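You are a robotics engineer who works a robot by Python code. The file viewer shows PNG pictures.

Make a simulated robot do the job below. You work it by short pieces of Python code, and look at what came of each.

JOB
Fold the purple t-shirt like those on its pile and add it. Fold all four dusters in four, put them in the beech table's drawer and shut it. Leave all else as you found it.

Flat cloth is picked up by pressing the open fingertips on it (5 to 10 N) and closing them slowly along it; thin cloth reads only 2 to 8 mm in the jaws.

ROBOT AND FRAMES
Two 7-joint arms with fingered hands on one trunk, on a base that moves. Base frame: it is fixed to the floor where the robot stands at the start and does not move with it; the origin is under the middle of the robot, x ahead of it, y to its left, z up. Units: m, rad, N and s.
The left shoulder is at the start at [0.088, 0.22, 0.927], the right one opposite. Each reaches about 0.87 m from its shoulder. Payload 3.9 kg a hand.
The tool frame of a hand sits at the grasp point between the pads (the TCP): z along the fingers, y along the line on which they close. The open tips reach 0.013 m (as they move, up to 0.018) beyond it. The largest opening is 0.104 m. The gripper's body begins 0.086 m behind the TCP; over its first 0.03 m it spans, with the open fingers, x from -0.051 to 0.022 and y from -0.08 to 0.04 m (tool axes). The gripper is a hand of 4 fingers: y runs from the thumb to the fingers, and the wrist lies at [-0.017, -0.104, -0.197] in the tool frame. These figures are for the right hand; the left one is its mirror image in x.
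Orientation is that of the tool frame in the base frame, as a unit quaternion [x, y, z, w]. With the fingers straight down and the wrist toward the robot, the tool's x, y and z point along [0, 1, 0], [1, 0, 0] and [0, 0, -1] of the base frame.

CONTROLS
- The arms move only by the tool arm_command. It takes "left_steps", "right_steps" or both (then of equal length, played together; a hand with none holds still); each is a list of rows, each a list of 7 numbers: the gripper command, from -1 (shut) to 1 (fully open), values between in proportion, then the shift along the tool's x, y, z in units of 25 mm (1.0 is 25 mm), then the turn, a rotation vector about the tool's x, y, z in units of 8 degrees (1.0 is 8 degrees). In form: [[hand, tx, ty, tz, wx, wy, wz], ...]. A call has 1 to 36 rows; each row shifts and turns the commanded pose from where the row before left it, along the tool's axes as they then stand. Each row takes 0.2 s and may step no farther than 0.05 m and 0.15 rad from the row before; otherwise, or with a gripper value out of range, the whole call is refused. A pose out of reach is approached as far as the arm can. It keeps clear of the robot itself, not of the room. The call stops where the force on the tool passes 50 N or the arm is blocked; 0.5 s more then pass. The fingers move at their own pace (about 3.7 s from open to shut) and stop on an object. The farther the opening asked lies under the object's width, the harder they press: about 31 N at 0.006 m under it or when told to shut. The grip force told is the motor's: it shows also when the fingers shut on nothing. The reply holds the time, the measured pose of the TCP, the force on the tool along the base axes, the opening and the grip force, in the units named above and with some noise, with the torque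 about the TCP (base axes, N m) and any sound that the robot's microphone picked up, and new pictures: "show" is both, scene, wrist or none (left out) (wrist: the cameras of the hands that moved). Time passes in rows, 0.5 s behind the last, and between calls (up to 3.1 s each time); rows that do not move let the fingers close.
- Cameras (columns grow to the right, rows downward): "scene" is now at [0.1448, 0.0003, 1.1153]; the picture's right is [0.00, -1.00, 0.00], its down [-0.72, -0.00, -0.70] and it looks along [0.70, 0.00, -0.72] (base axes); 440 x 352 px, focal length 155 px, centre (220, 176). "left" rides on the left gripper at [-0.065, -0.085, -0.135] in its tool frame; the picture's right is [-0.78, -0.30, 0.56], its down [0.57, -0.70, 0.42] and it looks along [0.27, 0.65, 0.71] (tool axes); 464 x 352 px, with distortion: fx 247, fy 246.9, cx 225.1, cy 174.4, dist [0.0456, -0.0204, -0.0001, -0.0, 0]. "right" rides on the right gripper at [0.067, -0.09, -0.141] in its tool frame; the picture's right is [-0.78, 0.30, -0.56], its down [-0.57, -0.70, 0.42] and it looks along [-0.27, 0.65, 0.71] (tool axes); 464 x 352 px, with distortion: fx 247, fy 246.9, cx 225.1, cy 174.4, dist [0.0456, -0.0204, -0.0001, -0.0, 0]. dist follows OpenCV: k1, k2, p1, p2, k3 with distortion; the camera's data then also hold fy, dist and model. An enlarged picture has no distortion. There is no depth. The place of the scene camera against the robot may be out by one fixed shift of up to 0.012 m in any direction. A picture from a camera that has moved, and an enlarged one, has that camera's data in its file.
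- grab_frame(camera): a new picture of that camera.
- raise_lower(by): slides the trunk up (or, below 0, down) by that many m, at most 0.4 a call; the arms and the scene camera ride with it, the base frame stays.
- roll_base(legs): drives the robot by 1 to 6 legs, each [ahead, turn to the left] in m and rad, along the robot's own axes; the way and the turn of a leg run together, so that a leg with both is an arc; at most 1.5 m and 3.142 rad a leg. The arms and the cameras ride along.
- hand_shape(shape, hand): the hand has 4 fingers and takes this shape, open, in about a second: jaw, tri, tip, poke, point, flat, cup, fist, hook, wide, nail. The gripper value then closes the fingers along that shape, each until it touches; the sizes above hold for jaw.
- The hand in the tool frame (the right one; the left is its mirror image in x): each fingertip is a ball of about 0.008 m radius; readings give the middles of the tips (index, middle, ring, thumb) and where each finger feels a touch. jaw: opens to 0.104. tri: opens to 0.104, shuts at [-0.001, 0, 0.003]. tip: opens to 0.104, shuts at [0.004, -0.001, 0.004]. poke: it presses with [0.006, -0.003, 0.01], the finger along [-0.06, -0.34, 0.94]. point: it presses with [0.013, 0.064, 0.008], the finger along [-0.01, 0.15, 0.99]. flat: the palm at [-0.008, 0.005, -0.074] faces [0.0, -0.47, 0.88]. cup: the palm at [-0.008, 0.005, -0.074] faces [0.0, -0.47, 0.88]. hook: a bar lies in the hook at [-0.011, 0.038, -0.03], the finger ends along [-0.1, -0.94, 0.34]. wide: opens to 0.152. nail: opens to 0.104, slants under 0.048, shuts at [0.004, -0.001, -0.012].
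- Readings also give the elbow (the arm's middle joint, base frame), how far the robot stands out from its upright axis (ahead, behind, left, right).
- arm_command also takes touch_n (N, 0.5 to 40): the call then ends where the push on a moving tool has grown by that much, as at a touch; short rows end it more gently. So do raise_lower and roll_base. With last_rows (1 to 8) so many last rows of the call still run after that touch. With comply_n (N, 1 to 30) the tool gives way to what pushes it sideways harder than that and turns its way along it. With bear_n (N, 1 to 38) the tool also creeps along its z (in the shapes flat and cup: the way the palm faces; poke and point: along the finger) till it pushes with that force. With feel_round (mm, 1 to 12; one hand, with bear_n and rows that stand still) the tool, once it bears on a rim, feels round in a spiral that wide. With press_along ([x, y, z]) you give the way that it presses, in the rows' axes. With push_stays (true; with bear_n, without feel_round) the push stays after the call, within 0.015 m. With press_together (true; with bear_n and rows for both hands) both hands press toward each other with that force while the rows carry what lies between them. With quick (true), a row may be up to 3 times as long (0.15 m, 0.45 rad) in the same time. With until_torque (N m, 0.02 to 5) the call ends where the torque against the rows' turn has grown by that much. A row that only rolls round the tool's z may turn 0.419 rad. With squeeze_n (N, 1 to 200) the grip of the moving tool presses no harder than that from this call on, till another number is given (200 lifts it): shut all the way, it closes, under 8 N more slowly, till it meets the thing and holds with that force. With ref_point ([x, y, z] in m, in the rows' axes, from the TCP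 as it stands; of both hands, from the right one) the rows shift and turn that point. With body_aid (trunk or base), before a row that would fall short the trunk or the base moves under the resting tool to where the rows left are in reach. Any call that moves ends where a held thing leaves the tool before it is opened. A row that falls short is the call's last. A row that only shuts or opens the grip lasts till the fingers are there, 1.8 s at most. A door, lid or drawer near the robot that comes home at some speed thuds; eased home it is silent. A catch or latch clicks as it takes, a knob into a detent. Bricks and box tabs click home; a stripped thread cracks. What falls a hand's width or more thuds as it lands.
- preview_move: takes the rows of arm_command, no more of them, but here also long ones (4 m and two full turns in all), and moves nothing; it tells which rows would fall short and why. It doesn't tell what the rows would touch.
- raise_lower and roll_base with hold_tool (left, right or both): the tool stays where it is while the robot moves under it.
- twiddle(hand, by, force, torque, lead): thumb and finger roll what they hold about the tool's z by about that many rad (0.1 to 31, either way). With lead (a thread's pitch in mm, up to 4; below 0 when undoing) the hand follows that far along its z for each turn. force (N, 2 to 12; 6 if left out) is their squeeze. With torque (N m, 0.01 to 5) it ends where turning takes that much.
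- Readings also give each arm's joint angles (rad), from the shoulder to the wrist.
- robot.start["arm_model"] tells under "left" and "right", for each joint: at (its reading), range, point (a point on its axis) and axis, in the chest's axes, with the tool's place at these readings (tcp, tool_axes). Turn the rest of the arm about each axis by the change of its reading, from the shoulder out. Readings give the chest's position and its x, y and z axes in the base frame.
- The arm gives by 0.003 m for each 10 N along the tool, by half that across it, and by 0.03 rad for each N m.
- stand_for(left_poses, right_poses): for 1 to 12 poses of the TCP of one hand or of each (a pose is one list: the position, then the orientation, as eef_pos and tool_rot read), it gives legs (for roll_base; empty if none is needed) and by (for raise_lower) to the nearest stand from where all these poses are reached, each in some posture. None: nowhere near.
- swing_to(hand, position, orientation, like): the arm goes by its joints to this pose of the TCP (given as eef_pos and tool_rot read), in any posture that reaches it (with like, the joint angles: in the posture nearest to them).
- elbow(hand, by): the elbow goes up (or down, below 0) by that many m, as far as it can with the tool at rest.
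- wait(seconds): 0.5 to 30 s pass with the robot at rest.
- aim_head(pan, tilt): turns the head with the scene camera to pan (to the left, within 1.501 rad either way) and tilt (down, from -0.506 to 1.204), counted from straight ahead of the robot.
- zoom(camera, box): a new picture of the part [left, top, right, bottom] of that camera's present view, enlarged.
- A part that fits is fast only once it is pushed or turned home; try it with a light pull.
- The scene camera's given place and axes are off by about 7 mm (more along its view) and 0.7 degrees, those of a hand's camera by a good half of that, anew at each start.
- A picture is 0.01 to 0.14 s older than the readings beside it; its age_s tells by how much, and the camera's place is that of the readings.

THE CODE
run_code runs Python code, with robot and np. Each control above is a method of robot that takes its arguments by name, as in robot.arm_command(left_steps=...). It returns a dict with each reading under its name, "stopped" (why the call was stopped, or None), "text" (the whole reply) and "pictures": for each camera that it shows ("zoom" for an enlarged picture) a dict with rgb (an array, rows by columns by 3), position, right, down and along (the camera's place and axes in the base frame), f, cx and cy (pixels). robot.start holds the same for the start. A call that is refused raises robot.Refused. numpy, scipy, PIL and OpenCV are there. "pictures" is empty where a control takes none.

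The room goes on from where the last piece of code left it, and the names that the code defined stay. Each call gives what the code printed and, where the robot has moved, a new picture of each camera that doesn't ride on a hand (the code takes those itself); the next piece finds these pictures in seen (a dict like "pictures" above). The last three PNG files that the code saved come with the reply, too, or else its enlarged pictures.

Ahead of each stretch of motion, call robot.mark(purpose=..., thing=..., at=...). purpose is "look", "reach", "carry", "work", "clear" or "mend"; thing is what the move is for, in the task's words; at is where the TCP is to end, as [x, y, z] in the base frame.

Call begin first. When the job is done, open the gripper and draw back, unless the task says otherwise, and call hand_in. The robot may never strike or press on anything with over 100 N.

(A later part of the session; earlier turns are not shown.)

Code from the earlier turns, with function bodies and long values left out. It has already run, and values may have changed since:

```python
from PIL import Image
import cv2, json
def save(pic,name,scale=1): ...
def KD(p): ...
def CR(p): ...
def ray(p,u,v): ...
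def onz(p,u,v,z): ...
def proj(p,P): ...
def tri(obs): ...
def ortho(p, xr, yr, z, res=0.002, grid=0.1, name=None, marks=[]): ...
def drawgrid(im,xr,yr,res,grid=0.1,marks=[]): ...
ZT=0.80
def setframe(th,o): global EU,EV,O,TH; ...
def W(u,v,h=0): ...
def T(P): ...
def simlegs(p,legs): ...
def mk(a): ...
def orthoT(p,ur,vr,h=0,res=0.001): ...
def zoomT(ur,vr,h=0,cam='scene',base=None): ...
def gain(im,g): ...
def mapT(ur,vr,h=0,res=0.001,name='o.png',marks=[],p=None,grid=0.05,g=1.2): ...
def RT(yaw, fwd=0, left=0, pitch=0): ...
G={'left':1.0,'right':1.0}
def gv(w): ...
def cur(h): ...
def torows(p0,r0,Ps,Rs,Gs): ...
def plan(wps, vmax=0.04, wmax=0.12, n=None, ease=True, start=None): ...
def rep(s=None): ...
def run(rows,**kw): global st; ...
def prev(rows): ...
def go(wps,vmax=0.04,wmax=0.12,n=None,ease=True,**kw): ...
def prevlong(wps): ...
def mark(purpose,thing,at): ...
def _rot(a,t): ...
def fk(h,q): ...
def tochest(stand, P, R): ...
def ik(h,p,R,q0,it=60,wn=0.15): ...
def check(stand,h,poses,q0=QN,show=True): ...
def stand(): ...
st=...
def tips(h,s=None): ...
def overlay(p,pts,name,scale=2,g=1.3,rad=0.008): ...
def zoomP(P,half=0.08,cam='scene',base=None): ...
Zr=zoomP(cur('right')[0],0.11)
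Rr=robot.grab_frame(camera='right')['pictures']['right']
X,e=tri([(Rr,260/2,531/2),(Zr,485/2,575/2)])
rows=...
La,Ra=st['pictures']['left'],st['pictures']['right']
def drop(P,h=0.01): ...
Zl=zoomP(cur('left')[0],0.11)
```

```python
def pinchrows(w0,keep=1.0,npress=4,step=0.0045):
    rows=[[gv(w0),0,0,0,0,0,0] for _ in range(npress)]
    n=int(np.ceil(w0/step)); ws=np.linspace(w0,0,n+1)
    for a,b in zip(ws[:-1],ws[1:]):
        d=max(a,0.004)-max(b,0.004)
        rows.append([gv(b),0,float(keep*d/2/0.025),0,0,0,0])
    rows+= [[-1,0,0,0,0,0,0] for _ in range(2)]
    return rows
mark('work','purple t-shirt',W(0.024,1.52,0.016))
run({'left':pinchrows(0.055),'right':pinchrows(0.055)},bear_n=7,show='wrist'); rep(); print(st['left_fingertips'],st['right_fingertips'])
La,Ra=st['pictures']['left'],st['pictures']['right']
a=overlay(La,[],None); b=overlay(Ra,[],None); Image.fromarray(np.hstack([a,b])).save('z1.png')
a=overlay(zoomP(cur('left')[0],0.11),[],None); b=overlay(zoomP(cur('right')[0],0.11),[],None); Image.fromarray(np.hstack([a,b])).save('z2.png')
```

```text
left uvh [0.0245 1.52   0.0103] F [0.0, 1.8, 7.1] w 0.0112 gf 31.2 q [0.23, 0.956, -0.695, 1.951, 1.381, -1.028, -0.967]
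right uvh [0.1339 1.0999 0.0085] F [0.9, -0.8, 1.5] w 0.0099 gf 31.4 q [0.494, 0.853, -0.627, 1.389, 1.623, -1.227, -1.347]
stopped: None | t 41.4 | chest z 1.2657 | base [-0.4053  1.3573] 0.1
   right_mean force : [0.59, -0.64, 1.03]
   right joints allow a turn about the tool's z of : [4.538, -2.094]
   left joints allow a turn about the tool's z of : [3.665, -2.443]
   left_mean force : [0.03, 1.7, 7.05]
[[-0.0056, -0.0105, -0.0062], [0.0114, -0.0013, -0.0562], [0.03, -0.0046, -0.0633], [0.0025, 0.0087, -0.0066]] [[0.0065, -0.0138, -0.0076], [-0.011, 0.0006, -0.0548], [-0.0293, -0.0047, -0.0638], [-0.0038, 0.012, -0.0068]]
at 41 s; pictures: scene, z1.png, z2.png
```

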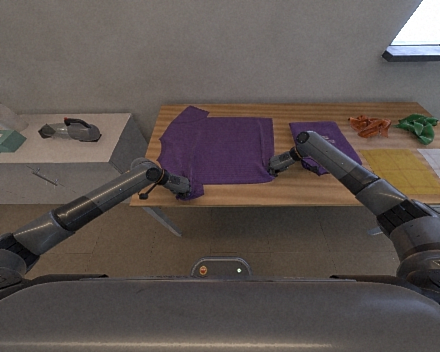

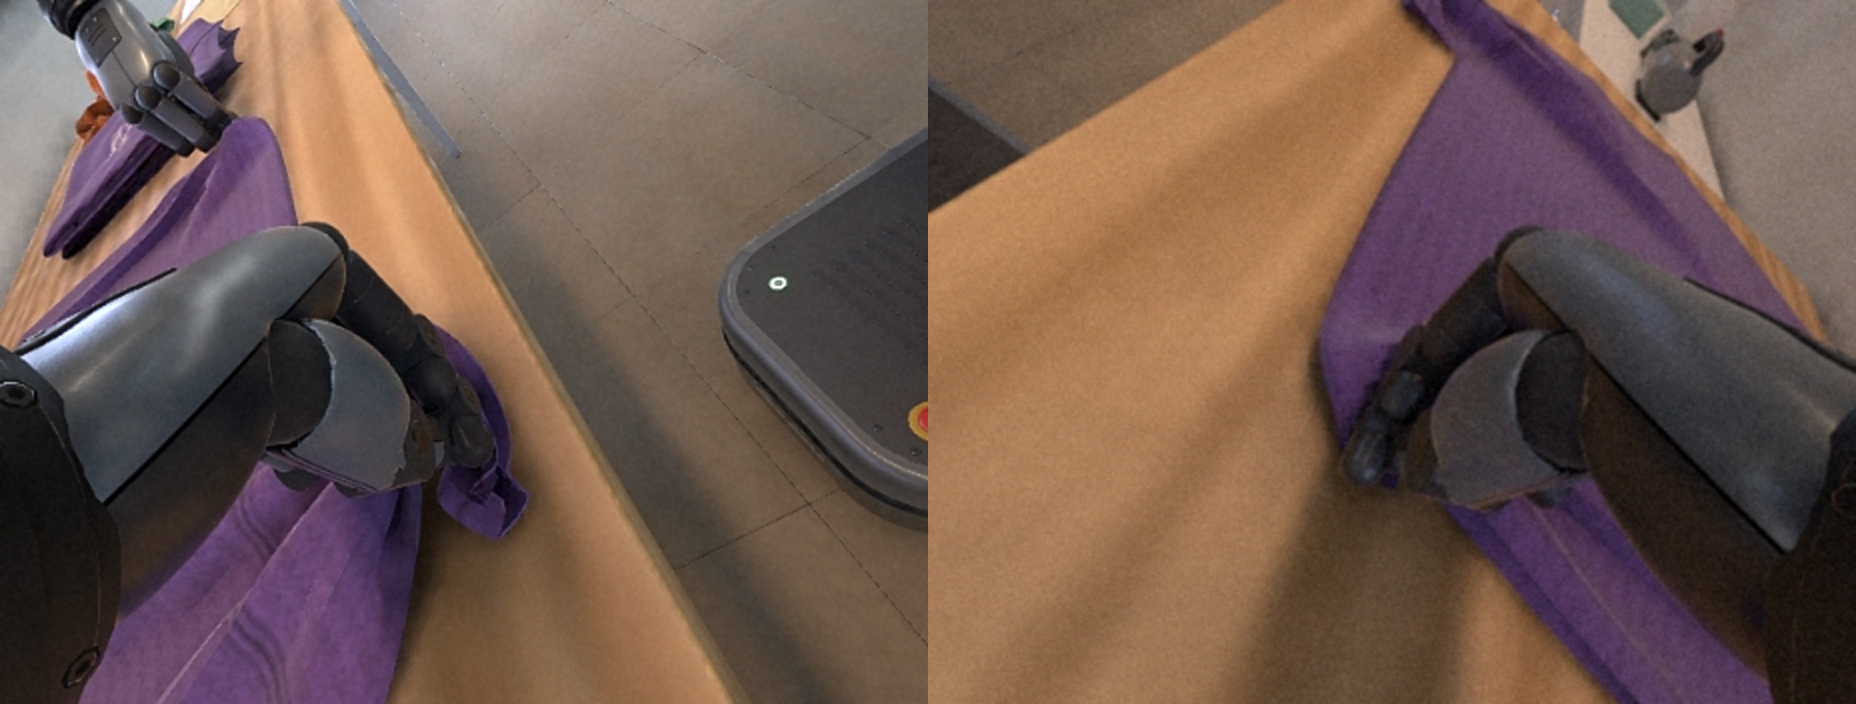

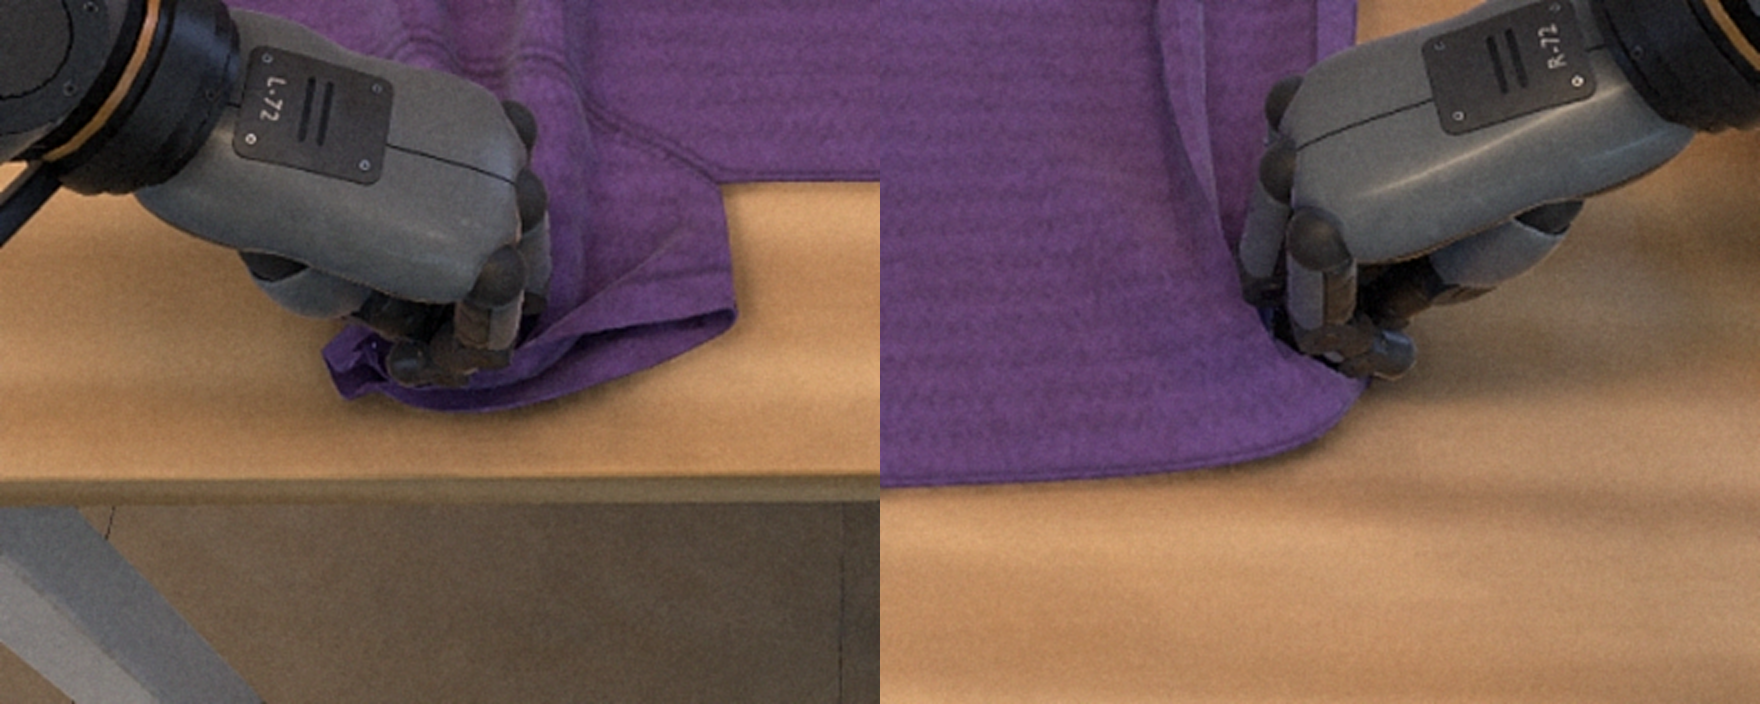

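```python
ZT=0.803
ZA=mapT((-0.08,0.88),(0.95,1.9),res=0.001,name='o1.png',h=0.003)
a=overlay(zoomP(cur('left')[0],0.05,cam='left'),tips('left')[[0,3]],None,g=1.8); b=overlay(zoomP(cur('right')[0],0.05,cam='right'),tips('right')[[0,3]],None,g=1.8); Image.fromarray(np.hstack([a,b])).save('z1.png')
a=overlay(zoomP(cur('left')[0],0.09,cam='right'),[],None,g=1.8); b=overlay(zoomP(cur('right')[0],0.09,cam='left'),[],None,g=1.8); print(a.shape,b.shape); Image.fromarray(np.hstack([a,cv2.resize(b,a.shape[1::-1])])).save('z2.png')
print(st['text'])
```

```text
(708, 928, 3) (708, 928, 3)
time_s: 41.4
left_eef_pos: [0.673, 1.187, 0.8103]
left_tool_rot: [0.999, -0.043, 0.004, -0.001]
left_wrist_force: [0.0, 1.8, 7.1]
left_mean force: [0.03, 1.7, 7.05]
left_ft_torque: [-0.03, 0.01, 0.0]
left_gripper_width: 0.0112
left_grasp_force: 31.2
left_shape: tip
left_fingertips: [[-0.0056, -0.0105, -0.0062], [0.0114, -0.0013, -0.0562], [0.03, -0.0046, -0.0633], [0.0025, 0.0087, -0.0066]]
left_joint angles: [0.23, 0.956, -0.695, 1.951, 1.381, -1.028, -0.967]
left_elbow: [0.4229, 1.4939, 1.0949]
right_eef_pos: [0.7451, 0.7589, 0.8085]
right_tool_rot: [0.044, 0.999, 0.0, 0.002]
right_wrist_force: [0.9, -0.8, 1.5]
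right_mean force: [0.59, -0.64, 1.03]
right_ft_torque: [0.04, 0.05, 0.02]
right_gripper_width: 0.0099
right_grasp_force: 31.4
right_shape: tip
right_fingertips: [[0.0065, -0.0138, -0.0076], [-0.011, 0.0006, -0.0548], [-0.0293, -0.0047, -0.0638], [-0.0038, 0.012, -0.0068]]
right_joint angles: [0.494, 0.853, -0.627, 1.389, 1.623, -1.227, -1.347]
right_elbow: [0.4151, 0.6299, 1.105]
left joints allow a turn about the tool's z of: [3.665, -2.443]
right joints allow a turn about the tool's z of: [4.538, -2.094]
trunk travel left (down, up): [-0.719, 0.221]
robot x, y, heading: [0.2306, 1.0627, -0.087]
stands out: [0.6, 0.24, 0.52, 0.49]
chest position: [0.2312, 1.0643, 1.2657]
chest axes: [[0.9959, -0.0908, 0.0005], [0.0908, 0.9959, 0.0], [-0.0005, 0.0001, 1.0]]
head pan, tilt: [0.0, 1.0]
at 41 s; pictures: o1.png, z1.png, z2.png
```

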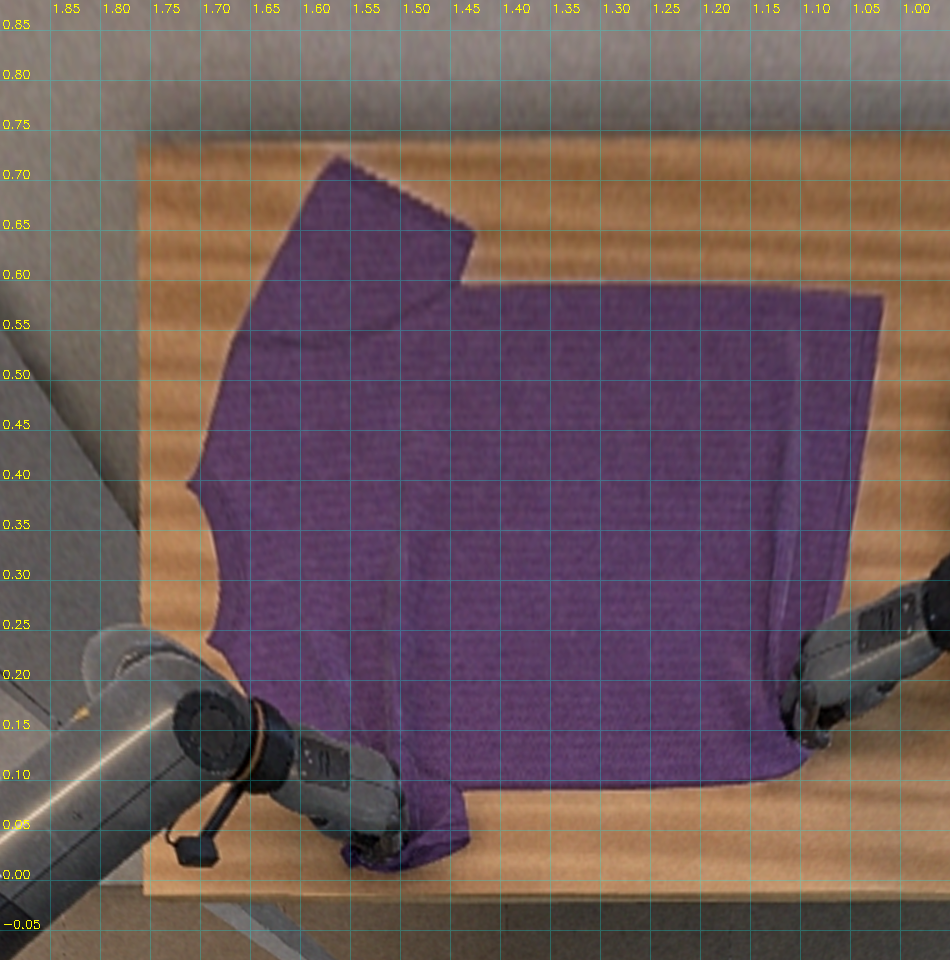

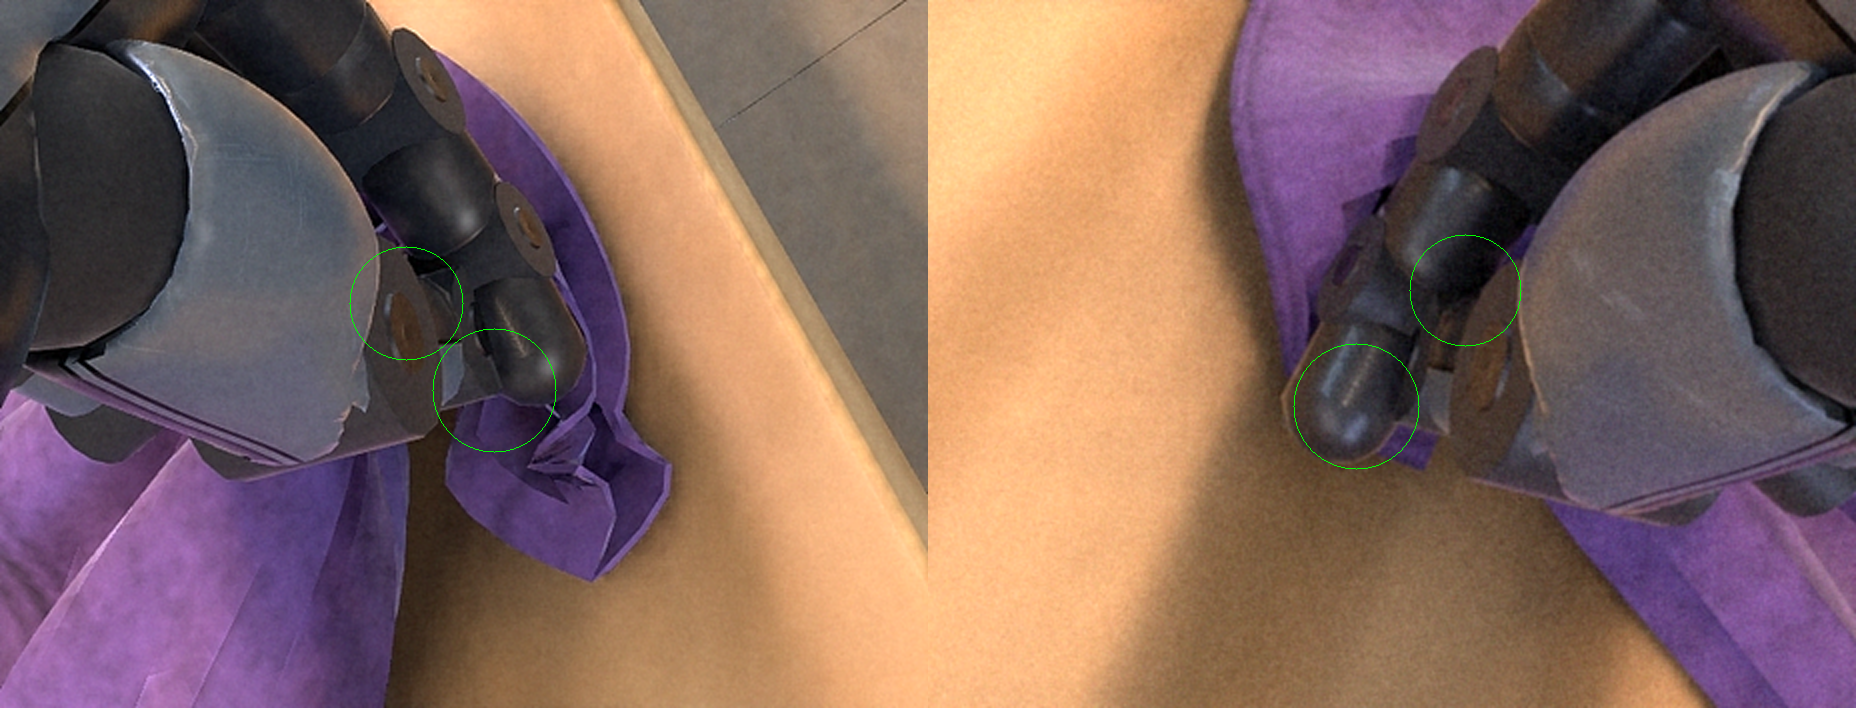

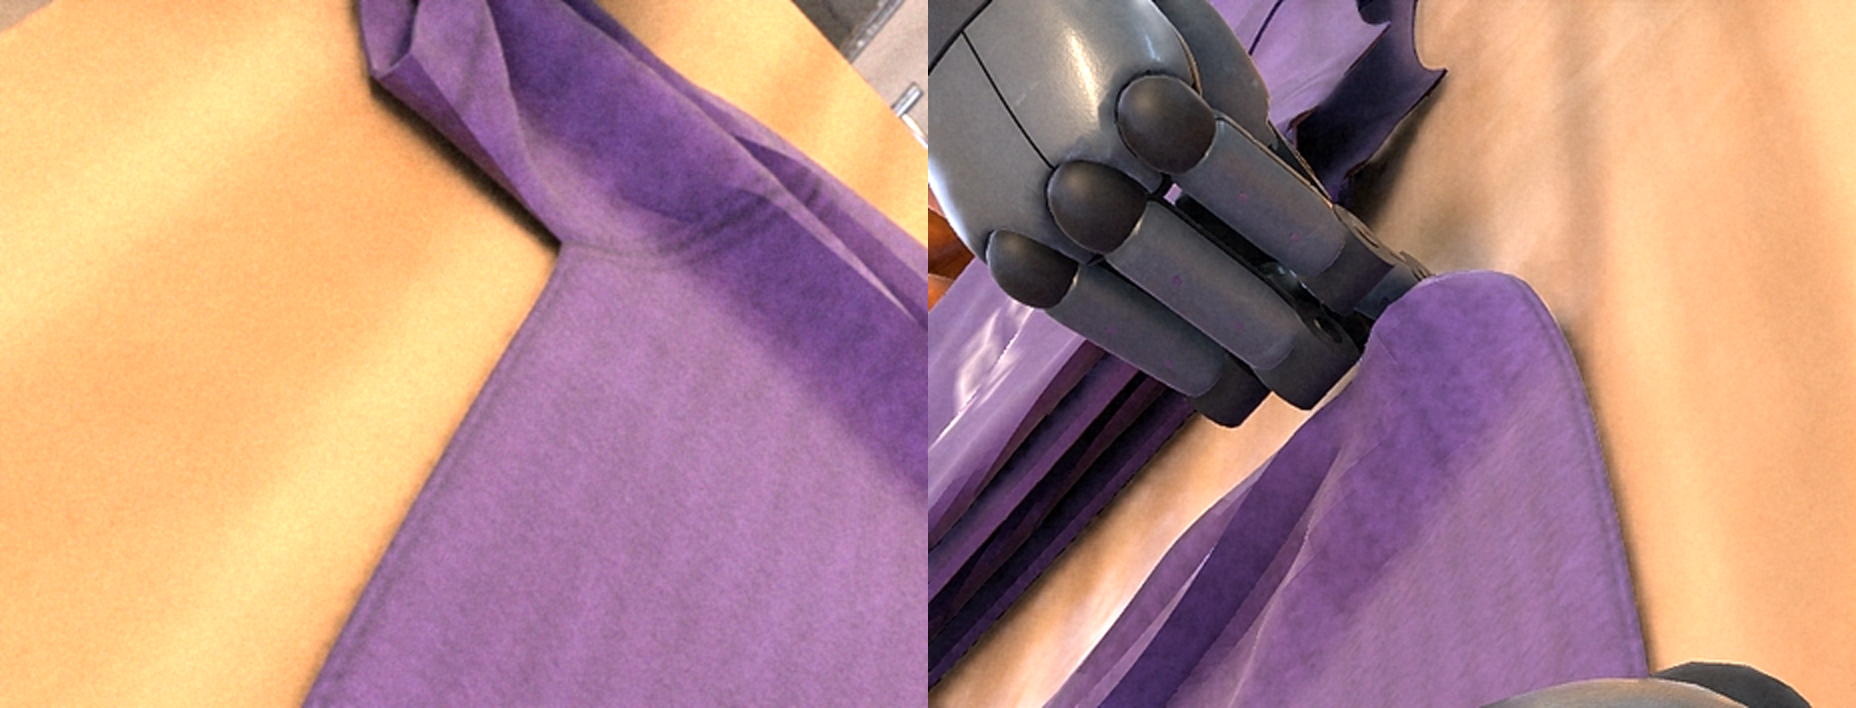

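```python
def unpinch(h,du):
    rows=[]; sx=1 if h=='left' else -1   # tool x is +u for left, -u for right
    for i in range(6): rows.append([gv(0.006),sx*du/6/0.025,0,-0.0075/6/0.025,0,0,0])
    ws=np.linspace(0.006,0.062,13)
    for a,b in zip(ws[:-1],ws[1:]): rows.append([gv(b),0,float(-(b-a)/2/0.025),0,0,0,0])
    rows.append([gv(0.062),0,0,0,0,0,0])
    return rows
mark('mend','purple t-shirt',W(0.018,1.548,0.015))
run({'left':unpinch('left',-0.006),'right':unpinch('right',-0.028)},bear_n=4,show='wrist'); rep(); print(st['left_fingertips'],st['right_fingertips'])
def wrists(name='z1.png',g=1.3):
    ims=[overlay(st['pictures'][h] if h in st.get('pictures',{}) else robot.grab_frame(camera=h)['pictures'][h],[],None,g=g) for h in ('left','right')]
    Image.fromarray(np.hstack(ims)).save(name)
def closeups(name='z2.png',half=0.11):
    b=robot.grab_frame(camera='scene')['pictures']['scene']
    ims=[cv2.resize(overlay(zoomP(cur(h)[0],half,base=b),[],None),(880,704)) for h in ('left','right')]
    Image.fromarray(np.hstack(ims)).save(name)
wrists(); closeups(); ZA=mapT((-0.1,0.8),(0.95,1.85),res=0.001,name='o1.png',h=0.003)
```

```text
left uvh [0.0177 1.5475 0.013 ] F [0.5, 0.7, 2.5] w 0.0685 gf 0.0 q [0.187, 1.023, -0.642, 1.97, 1.452, -1.033, -1.025]
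right uvh [0.1062 1.0725 0.0119] F [0.3, -0.2, 4.8] w 0.0659 gf 19.7 q [0.396, 0.946, -0.572, 1.497, 1.655, -1.232, -1.358]
stopped: None | t 45.7 | chest z 1.2657 | base [-0.4053  1.3573] 0.1
   right_touch : [[0.0143, 0.0424, 0.0117], None, None, [0.0041, -0.0469, 0.0123]]
   left joints allow a turn about the tool's z of : [3.491, -2.618]
   right joints allow a turn about the tool's z of : [4.887, -2.269]
[[-0.0129, 0.0507, 0.0025], [0.0102, -0.0043, -0.046], [0.0299, -0.0067, -0.0536], [0.0008, -0.039, 0.003]] [[0.0101, 0.0393, 0.0044], [-0.011, -0.0036, -0.0456], [-0.0304, -0.0064, -0.0542], [-0.0008, -0.042, 0.0031]]
at 47 s; pictures: scene, z1.png, z2.png, o1.png
```

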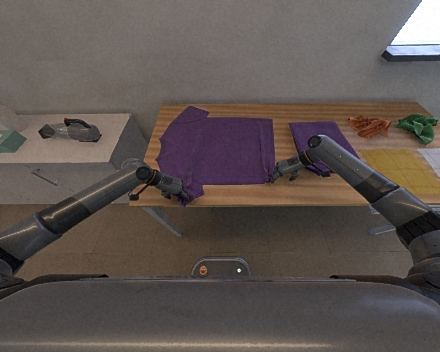

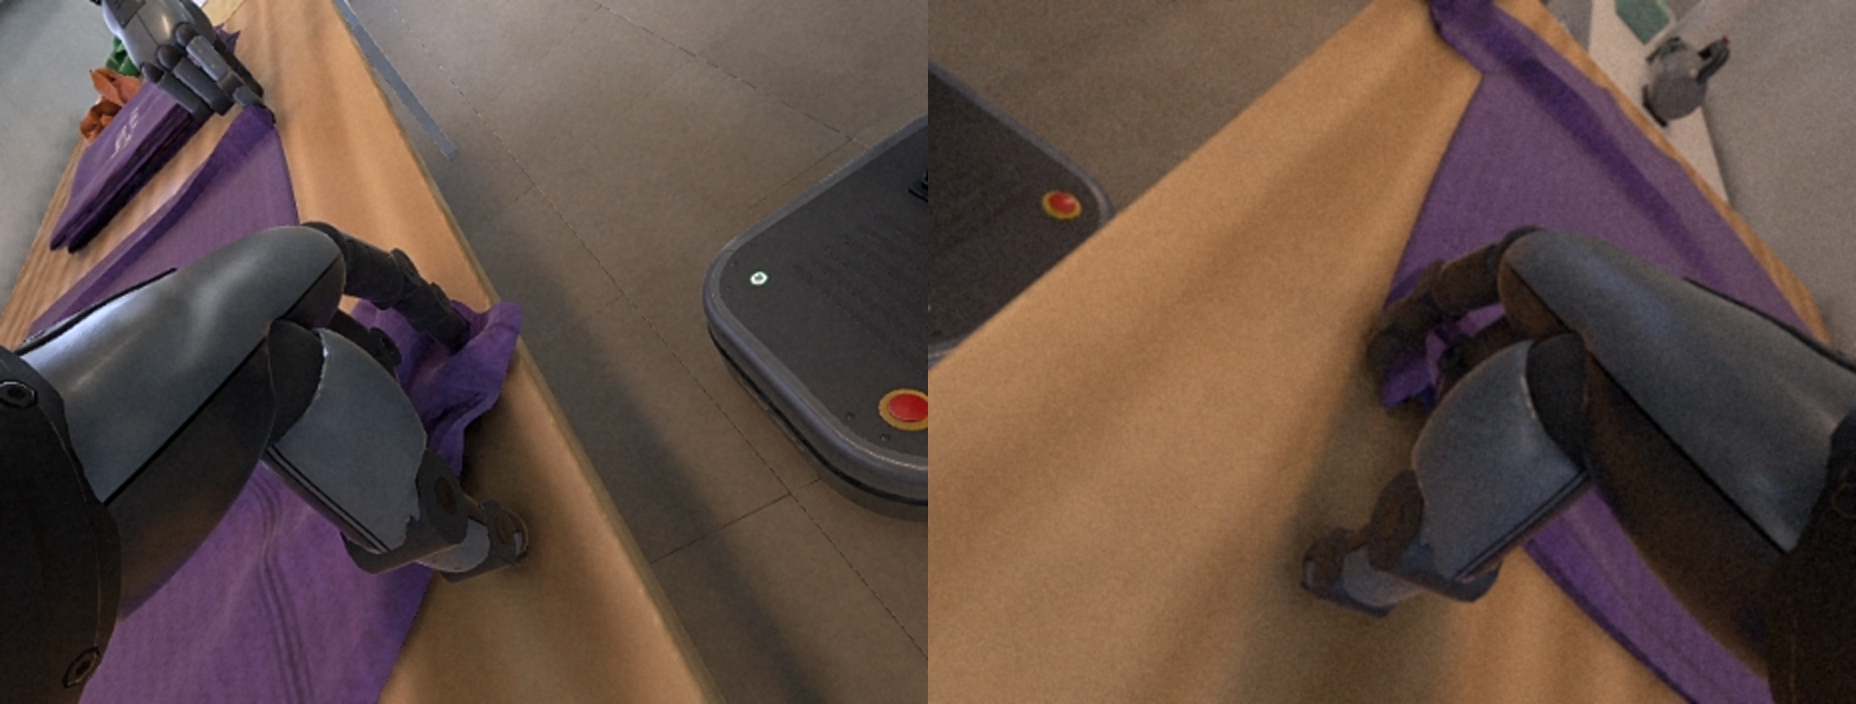

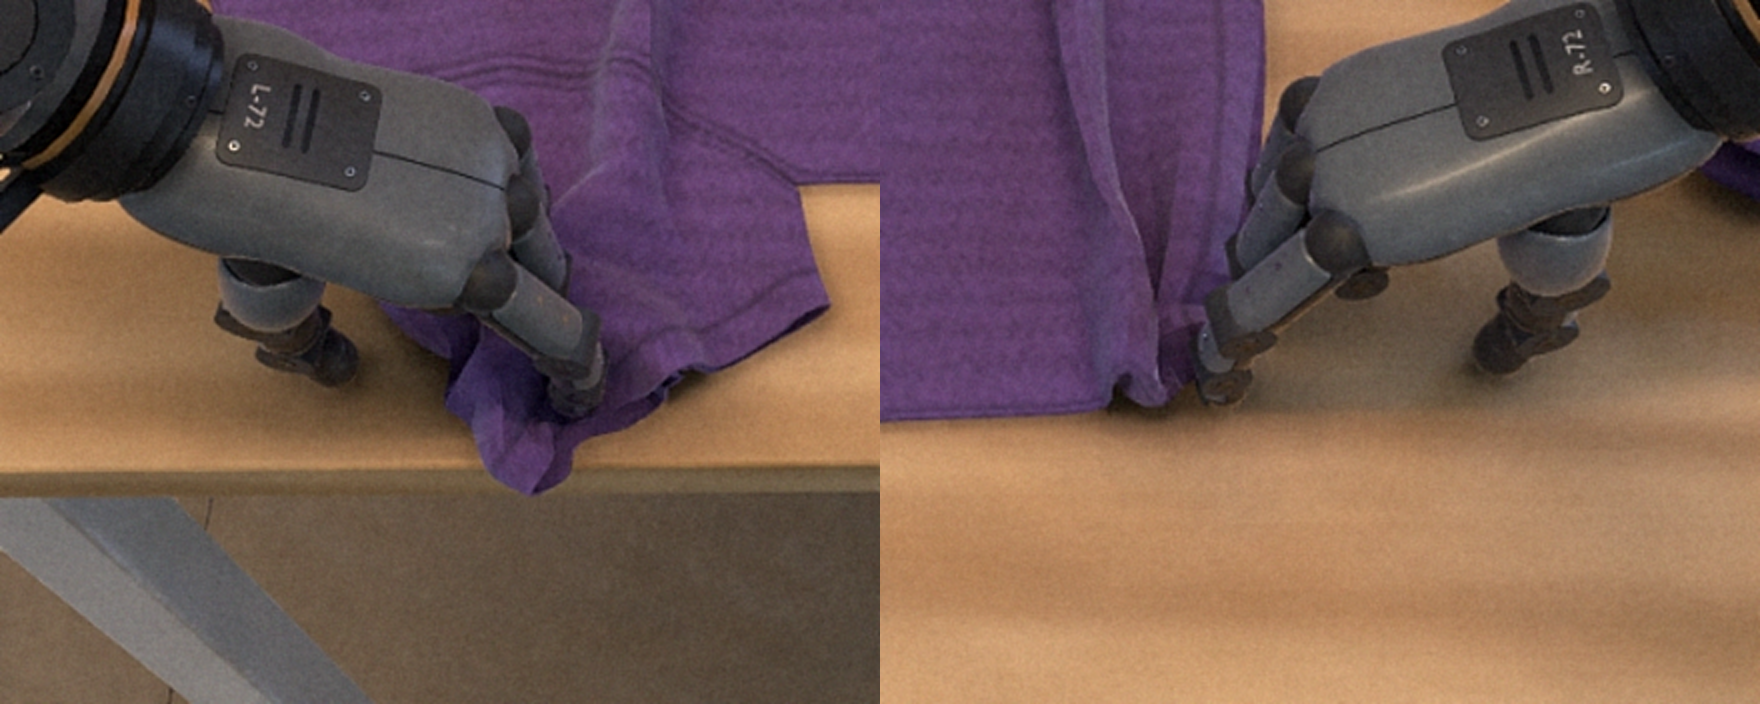

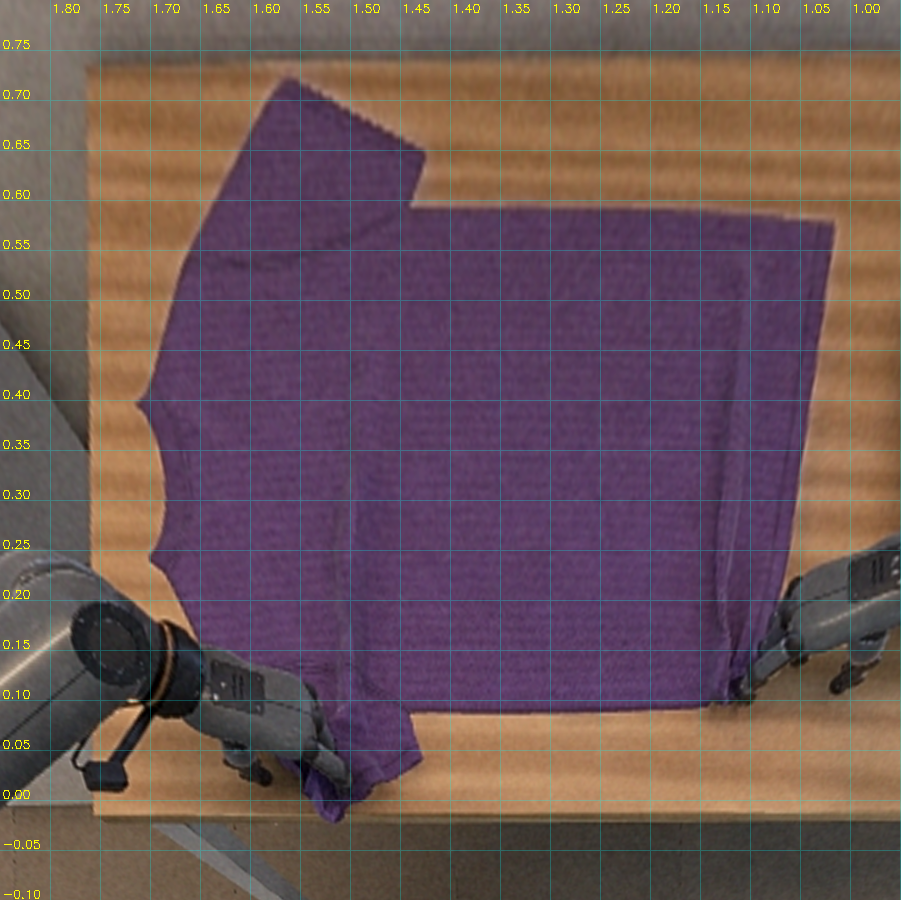

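```python
mark('mend','purple t-shirt',W(0.104,1.0,0.013))
p,r_=cur('right'); t=T(p)
rows=plan({'right':[(W(t[0]-0.002,t[1]-0.068,t[2]),None,gv(0.045))]},vmax=0.01)
run(rows,bear_n=5); rep()
closeups(); ZA=mapT((-0.1,0.8),(0.90,1.85),res=0.001,name='o1.png',h=0.003)
```

```text
left uvh [0.017  1.5474 0.0148] F [-0.2, 0.5, 2.0] w 0.0634 gf 0.1 q [0.185, 1.026, -0.635, 1.972, 1.466, -1.037, -1.03]
right uvh [0.1047 1.0064 0.0127] F [0.2, 1.8, 5.1] w 0.0403 gf 0.0 q [0.394, 0.981, -0.511, 1.354, 1.724, -1.314, -1.52]
stopped: stopped in row 9 (right hand): the held thing left the tool; the commanded pose is now the measured one | t 49.4 | chest z 1.2658 | base [-0.4053  1.3573] 0.1
   right_touch : [None, None, None, [0.0034, -0.0343, 0.0135]]
   stopped in row 9 (right hand) : the held thing left the tool; the commanded pose is now the measured one
   right joints allow a turn about the tool's z of : [4.887, -1.92]
at 49 s; pictures: scene, z2.png, o1.png
```

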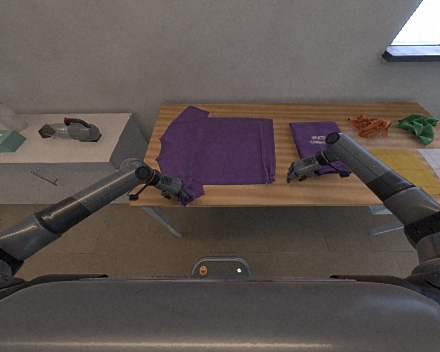

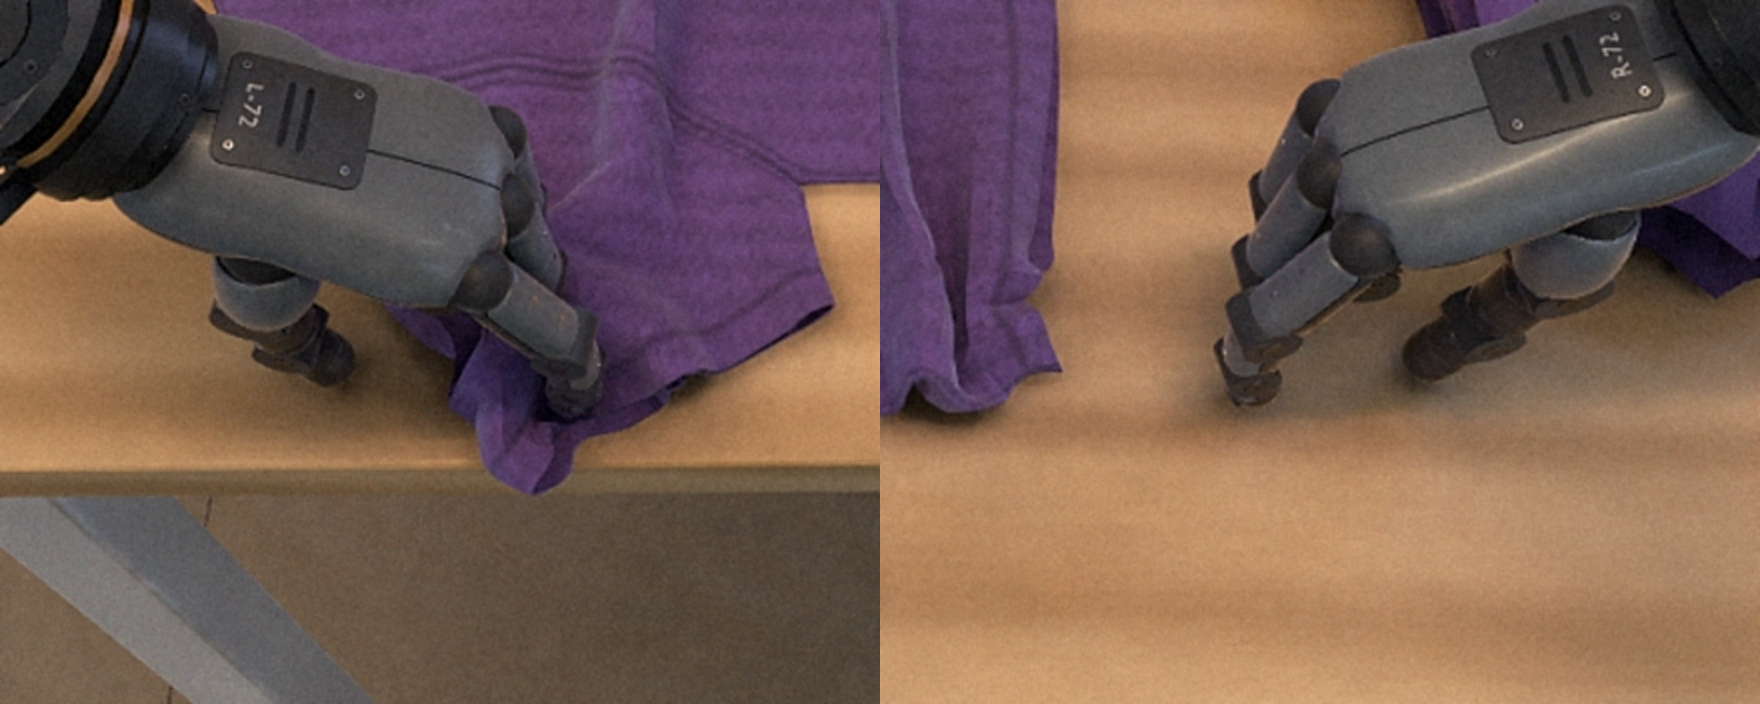

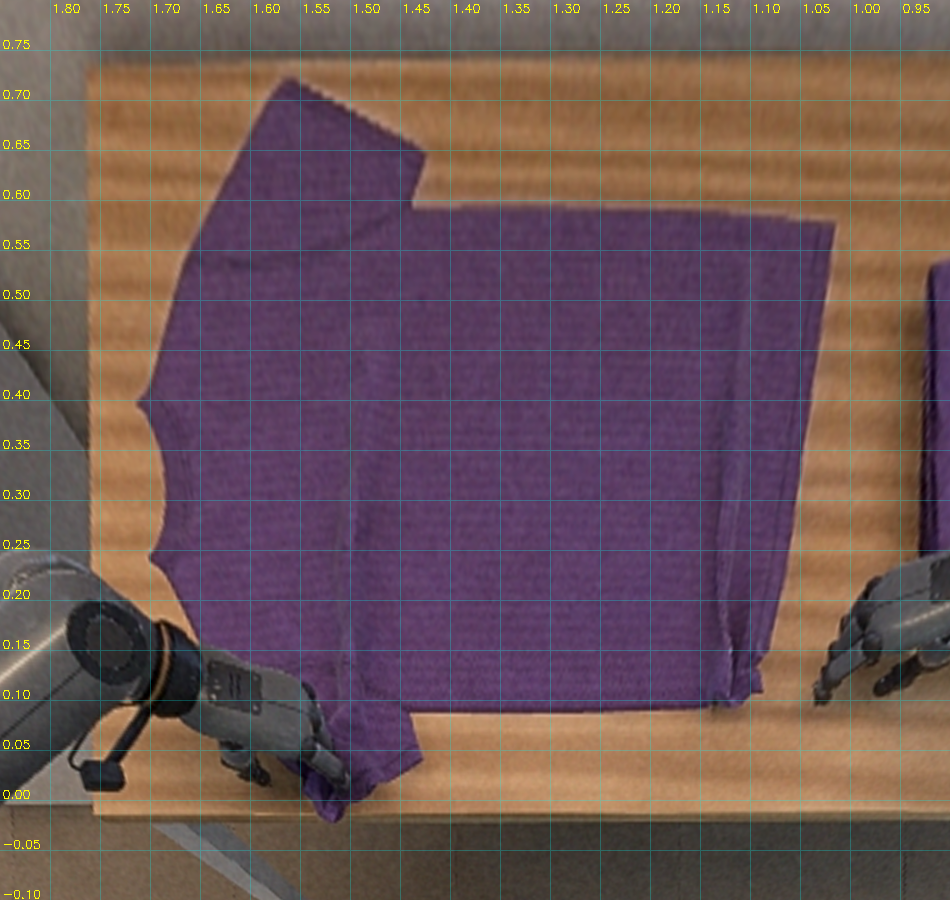

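```python
def tcp_for(h,R,P,which):
    f=np.array(st[h+'_fingertips'])[which]; return np.array(P)-R.apply(f)
Rr_=RT(90,pitch=-14); print('right thumb/index heights',Rr_.apply(np.array(st['right_fingertips'])[[0,3]]))
Rr_=RT(90,pitch=14); print('right thumb/index heights',Rr_.apply(np.array(st['right_fingertips'])[[0,3]]))
pl=T(cur('left')[0]); pr=T(cur('right')[0])
mark('mend','purple t-shirt',W(0.16,1.07,0.05))
Rl_=RT(-90,pitch=14)
go({'left':[(W(pl[0],pl[1],0.05),None,gv(0.063)),(W(0.07,1.62,0.06),Rl_,gv(0.04))],
    'right':[(W(pr[0]+0.01,pr[1]+0.01,0.045),None,gv(0.04)),(tcp_for('right',Rr_,W(0.165,1.09,0.04),0),Rr_,gv(0.04))]},vmax=0.025,show='wrist'); rep()
wrists(); ZA=mapT((-0.06,0.36),(1.0,1.8),res=0.0006,name='o1.png',h=0.003)
```

```text
right thumb/index heights [[-0.0061  0.0303  0.0031]
 [-0.0027 -0.0278 -0.0104]]
right thumb/index heights [[-0.0062  0.0283 -0.0112]
 [-0.0028 -0.0294  0.004 ]]
left uvh [0.0709 1.6195 0.0598] F [-0.1, 0.0, 0.0] w 0.0387 gf 0.0 q [0.368, 1.094, -0.644, 1.904, 1.407, -1.237, -0.942]
right uvh [0.1738 1.0609 0.049 ] F [-0.1, 0.0, -0.1] w 0.0406 gf 0.1 q [0.648, 0.869, -0.688, 1.361, 1.443, -1.34, -1.208]
stopped: None | t 51.5 | chest z 1.2658 | base [-0.4053  1.3573] 0.1
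   left joints allow a turn about the tool's z of : [2.793, -3.316]
   right joints allow a turn about the tool's z of : [4.363, -2.094]
at 51 s; pictures: scene, z1.png, o1.png
```

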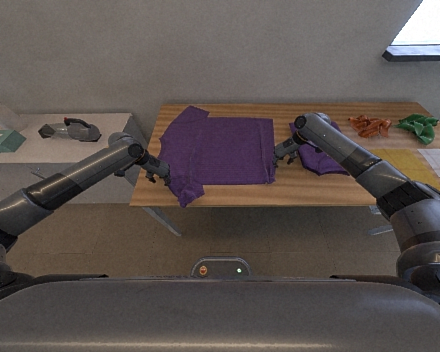

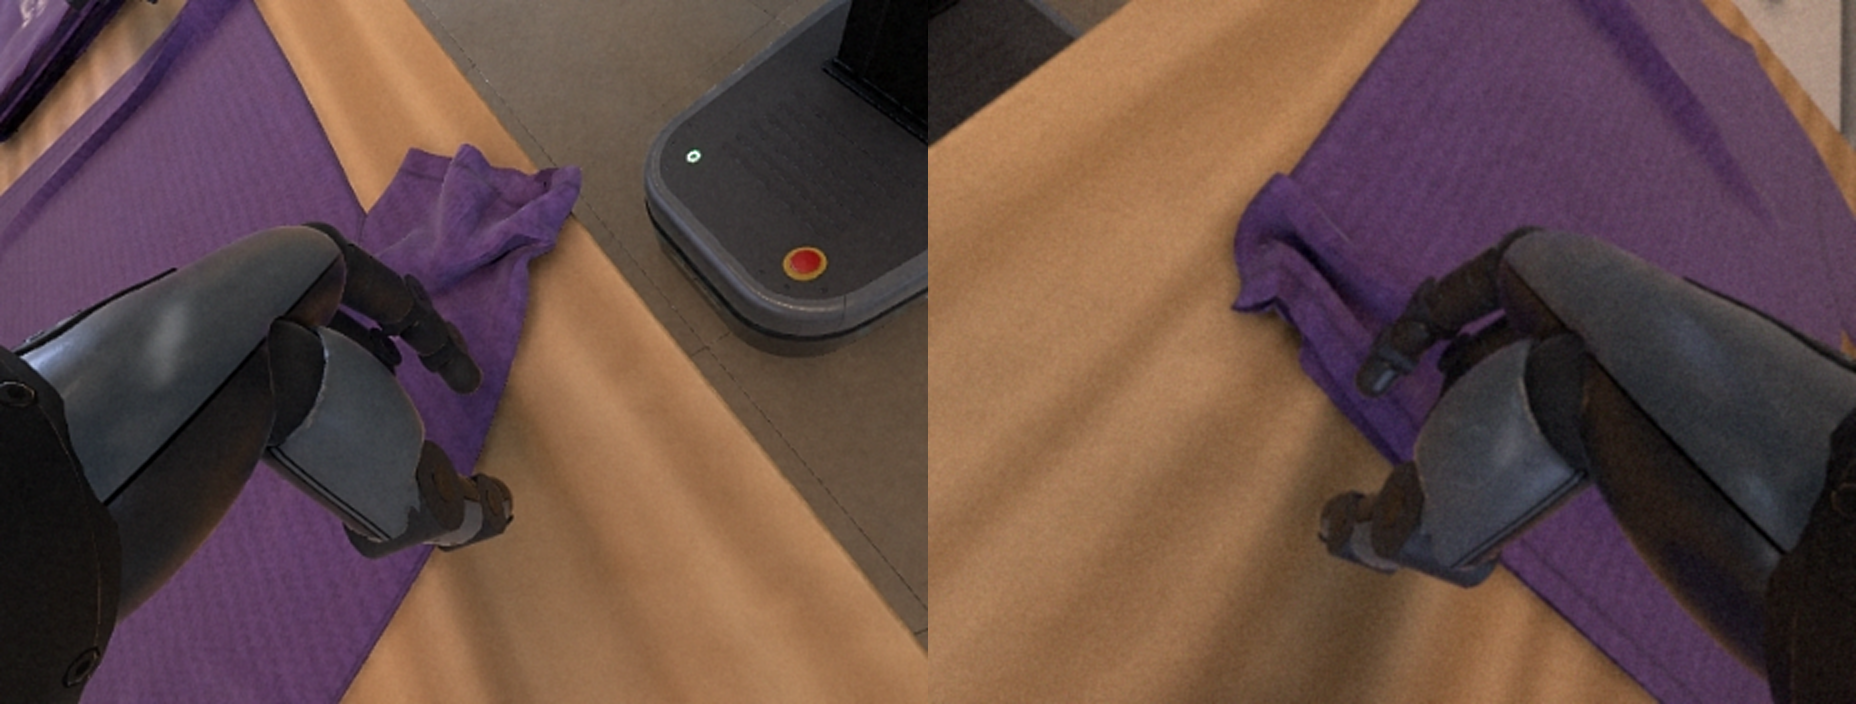

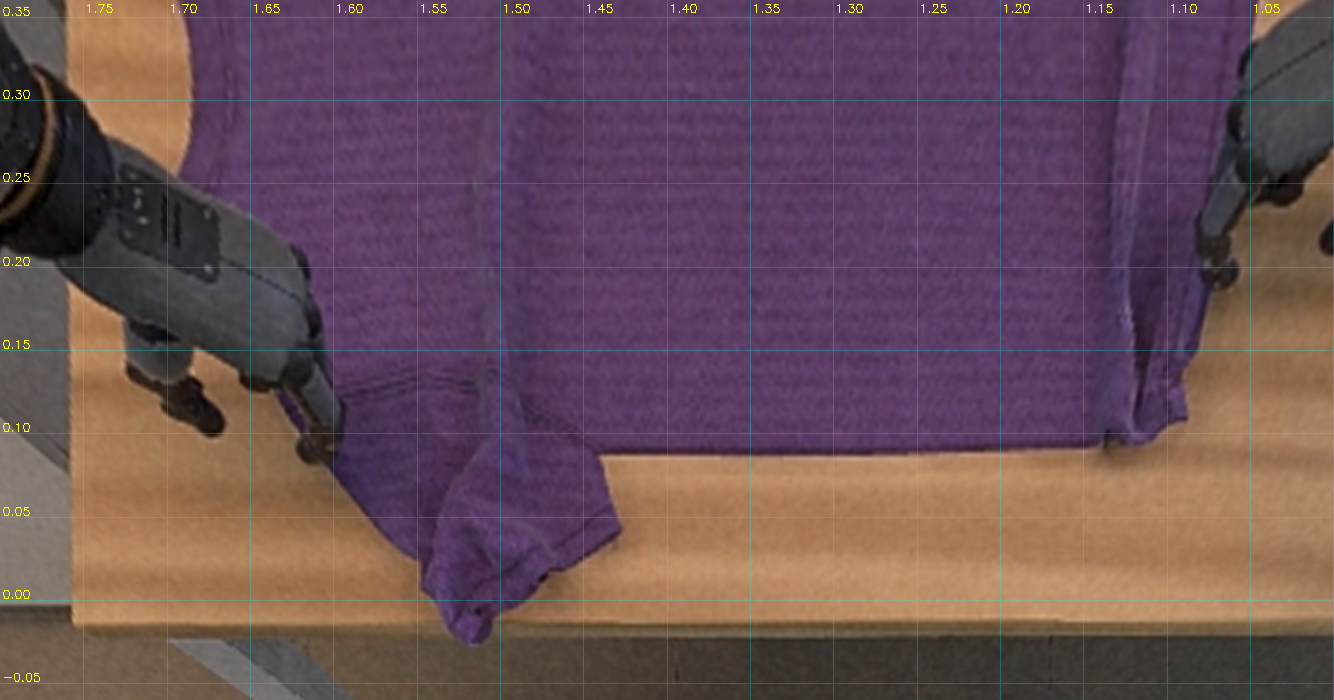

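```python
def bearrows(h,dT,n,npress=3,g=None):
    # rows for a level slide by dT=(du,dv), pressing straight down
    p,R=cur(h); g=G[h] if g is None else g
    d=R.inv().apply(W(dT[0],dT[1])-W(0,0))/0.025/n
    return [[g,0,0,0,0,0,0]]*npress+[[g,float(d[0]),float(d[1]),float(d[2]),0,0,0]]*n
mark('mend','purple t-shirt',tcp_for('left',Rl_,W(0.065,1.61,0.012),0))
go({'left':[(tcp_for('left',Rl_,W(0.075,1.566,0.035),0),Rl_),(tcp_for('left',Rl_,W(0.075,1.566,0.015),0),Rl_)],
    'right':[(tcp_for('right',Rr_,W(0.165,1.098,0.03),0),Rr_),(tcp_for('right',Rr_,W(0.165,1.098,0.015),0),Rr_)]},vmax=0.015); rep()
dn=[float(x) for x in cur('left')[1].inv().apply([0,0,-1])]; print(dn, cur('right')[1].inv().apply([0,0,-1]))
run({'left':bearrows('left',(-0.008,0.045),8,4),'right':bearrows('right',(-0.008,-0.058),8,4)},bear_n=5,press_along=[0,dn[1],dn[2]],show='wrist'); rep()
wrists(); ZA=mapT((-0.1,0.8),(0.90,1.85),res=0.001,name='o1.png',h=0.003)
```

```text
left uvh [0.0841 1.5906 0.0243] F [0.0, -0.2, -0.2] w 0.0394 gf 0.1 q [0.417, 0.97, -0.731, 1.799, 1.319, -1.208, -0.932]
right uvh [0.1741 1.0727 0.0259] F [-0.1, -0.2, 0.5] w 0.0406 gf 0.1 q [0.646, 0.819, -0.712, 1.311, 1.422, -1.307, -1.23]
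stopped: None | t 53.1 | chest z 1.2658 | base [-0.4053  1.3573] 0.1
   left joints allow a turn about the tool's z of : [2.793, -3.316]
   right joints allow a turn about the tool's z of : [4.189, -1.047]
[0.0003277584420282257, 0.24228943268810882, 0.9702039596817144] [0.0002 0.2384 0.9712]
left uvh [0.0759 1.6342 0.0217] F [0.4, -1.6, 4.4] w 0.0394 gf 0.0 q [0.358, 1.045, -0.677, 1.787, 1.389, -1.19, -1.037]
right uvh [0.1664 1.0161 0.0211] F [0.0, 1.7, 5.8] w 0.0397 gf 0.0 q [0.618, 0.867, -0.663, 1.232, 1.475, -1.326, -1.367]
stopped: None | t 56.0 | chest z 1.2659 | base [-0.4053  1.3573] 0.1
   left joints allow a turn about the tool's z of : [2.618, -3.665]
   right joints allow a turn about the tool's z of : [4.189, -0.873]
at 56 s; pictures: scene, z1.png, o1.png
```

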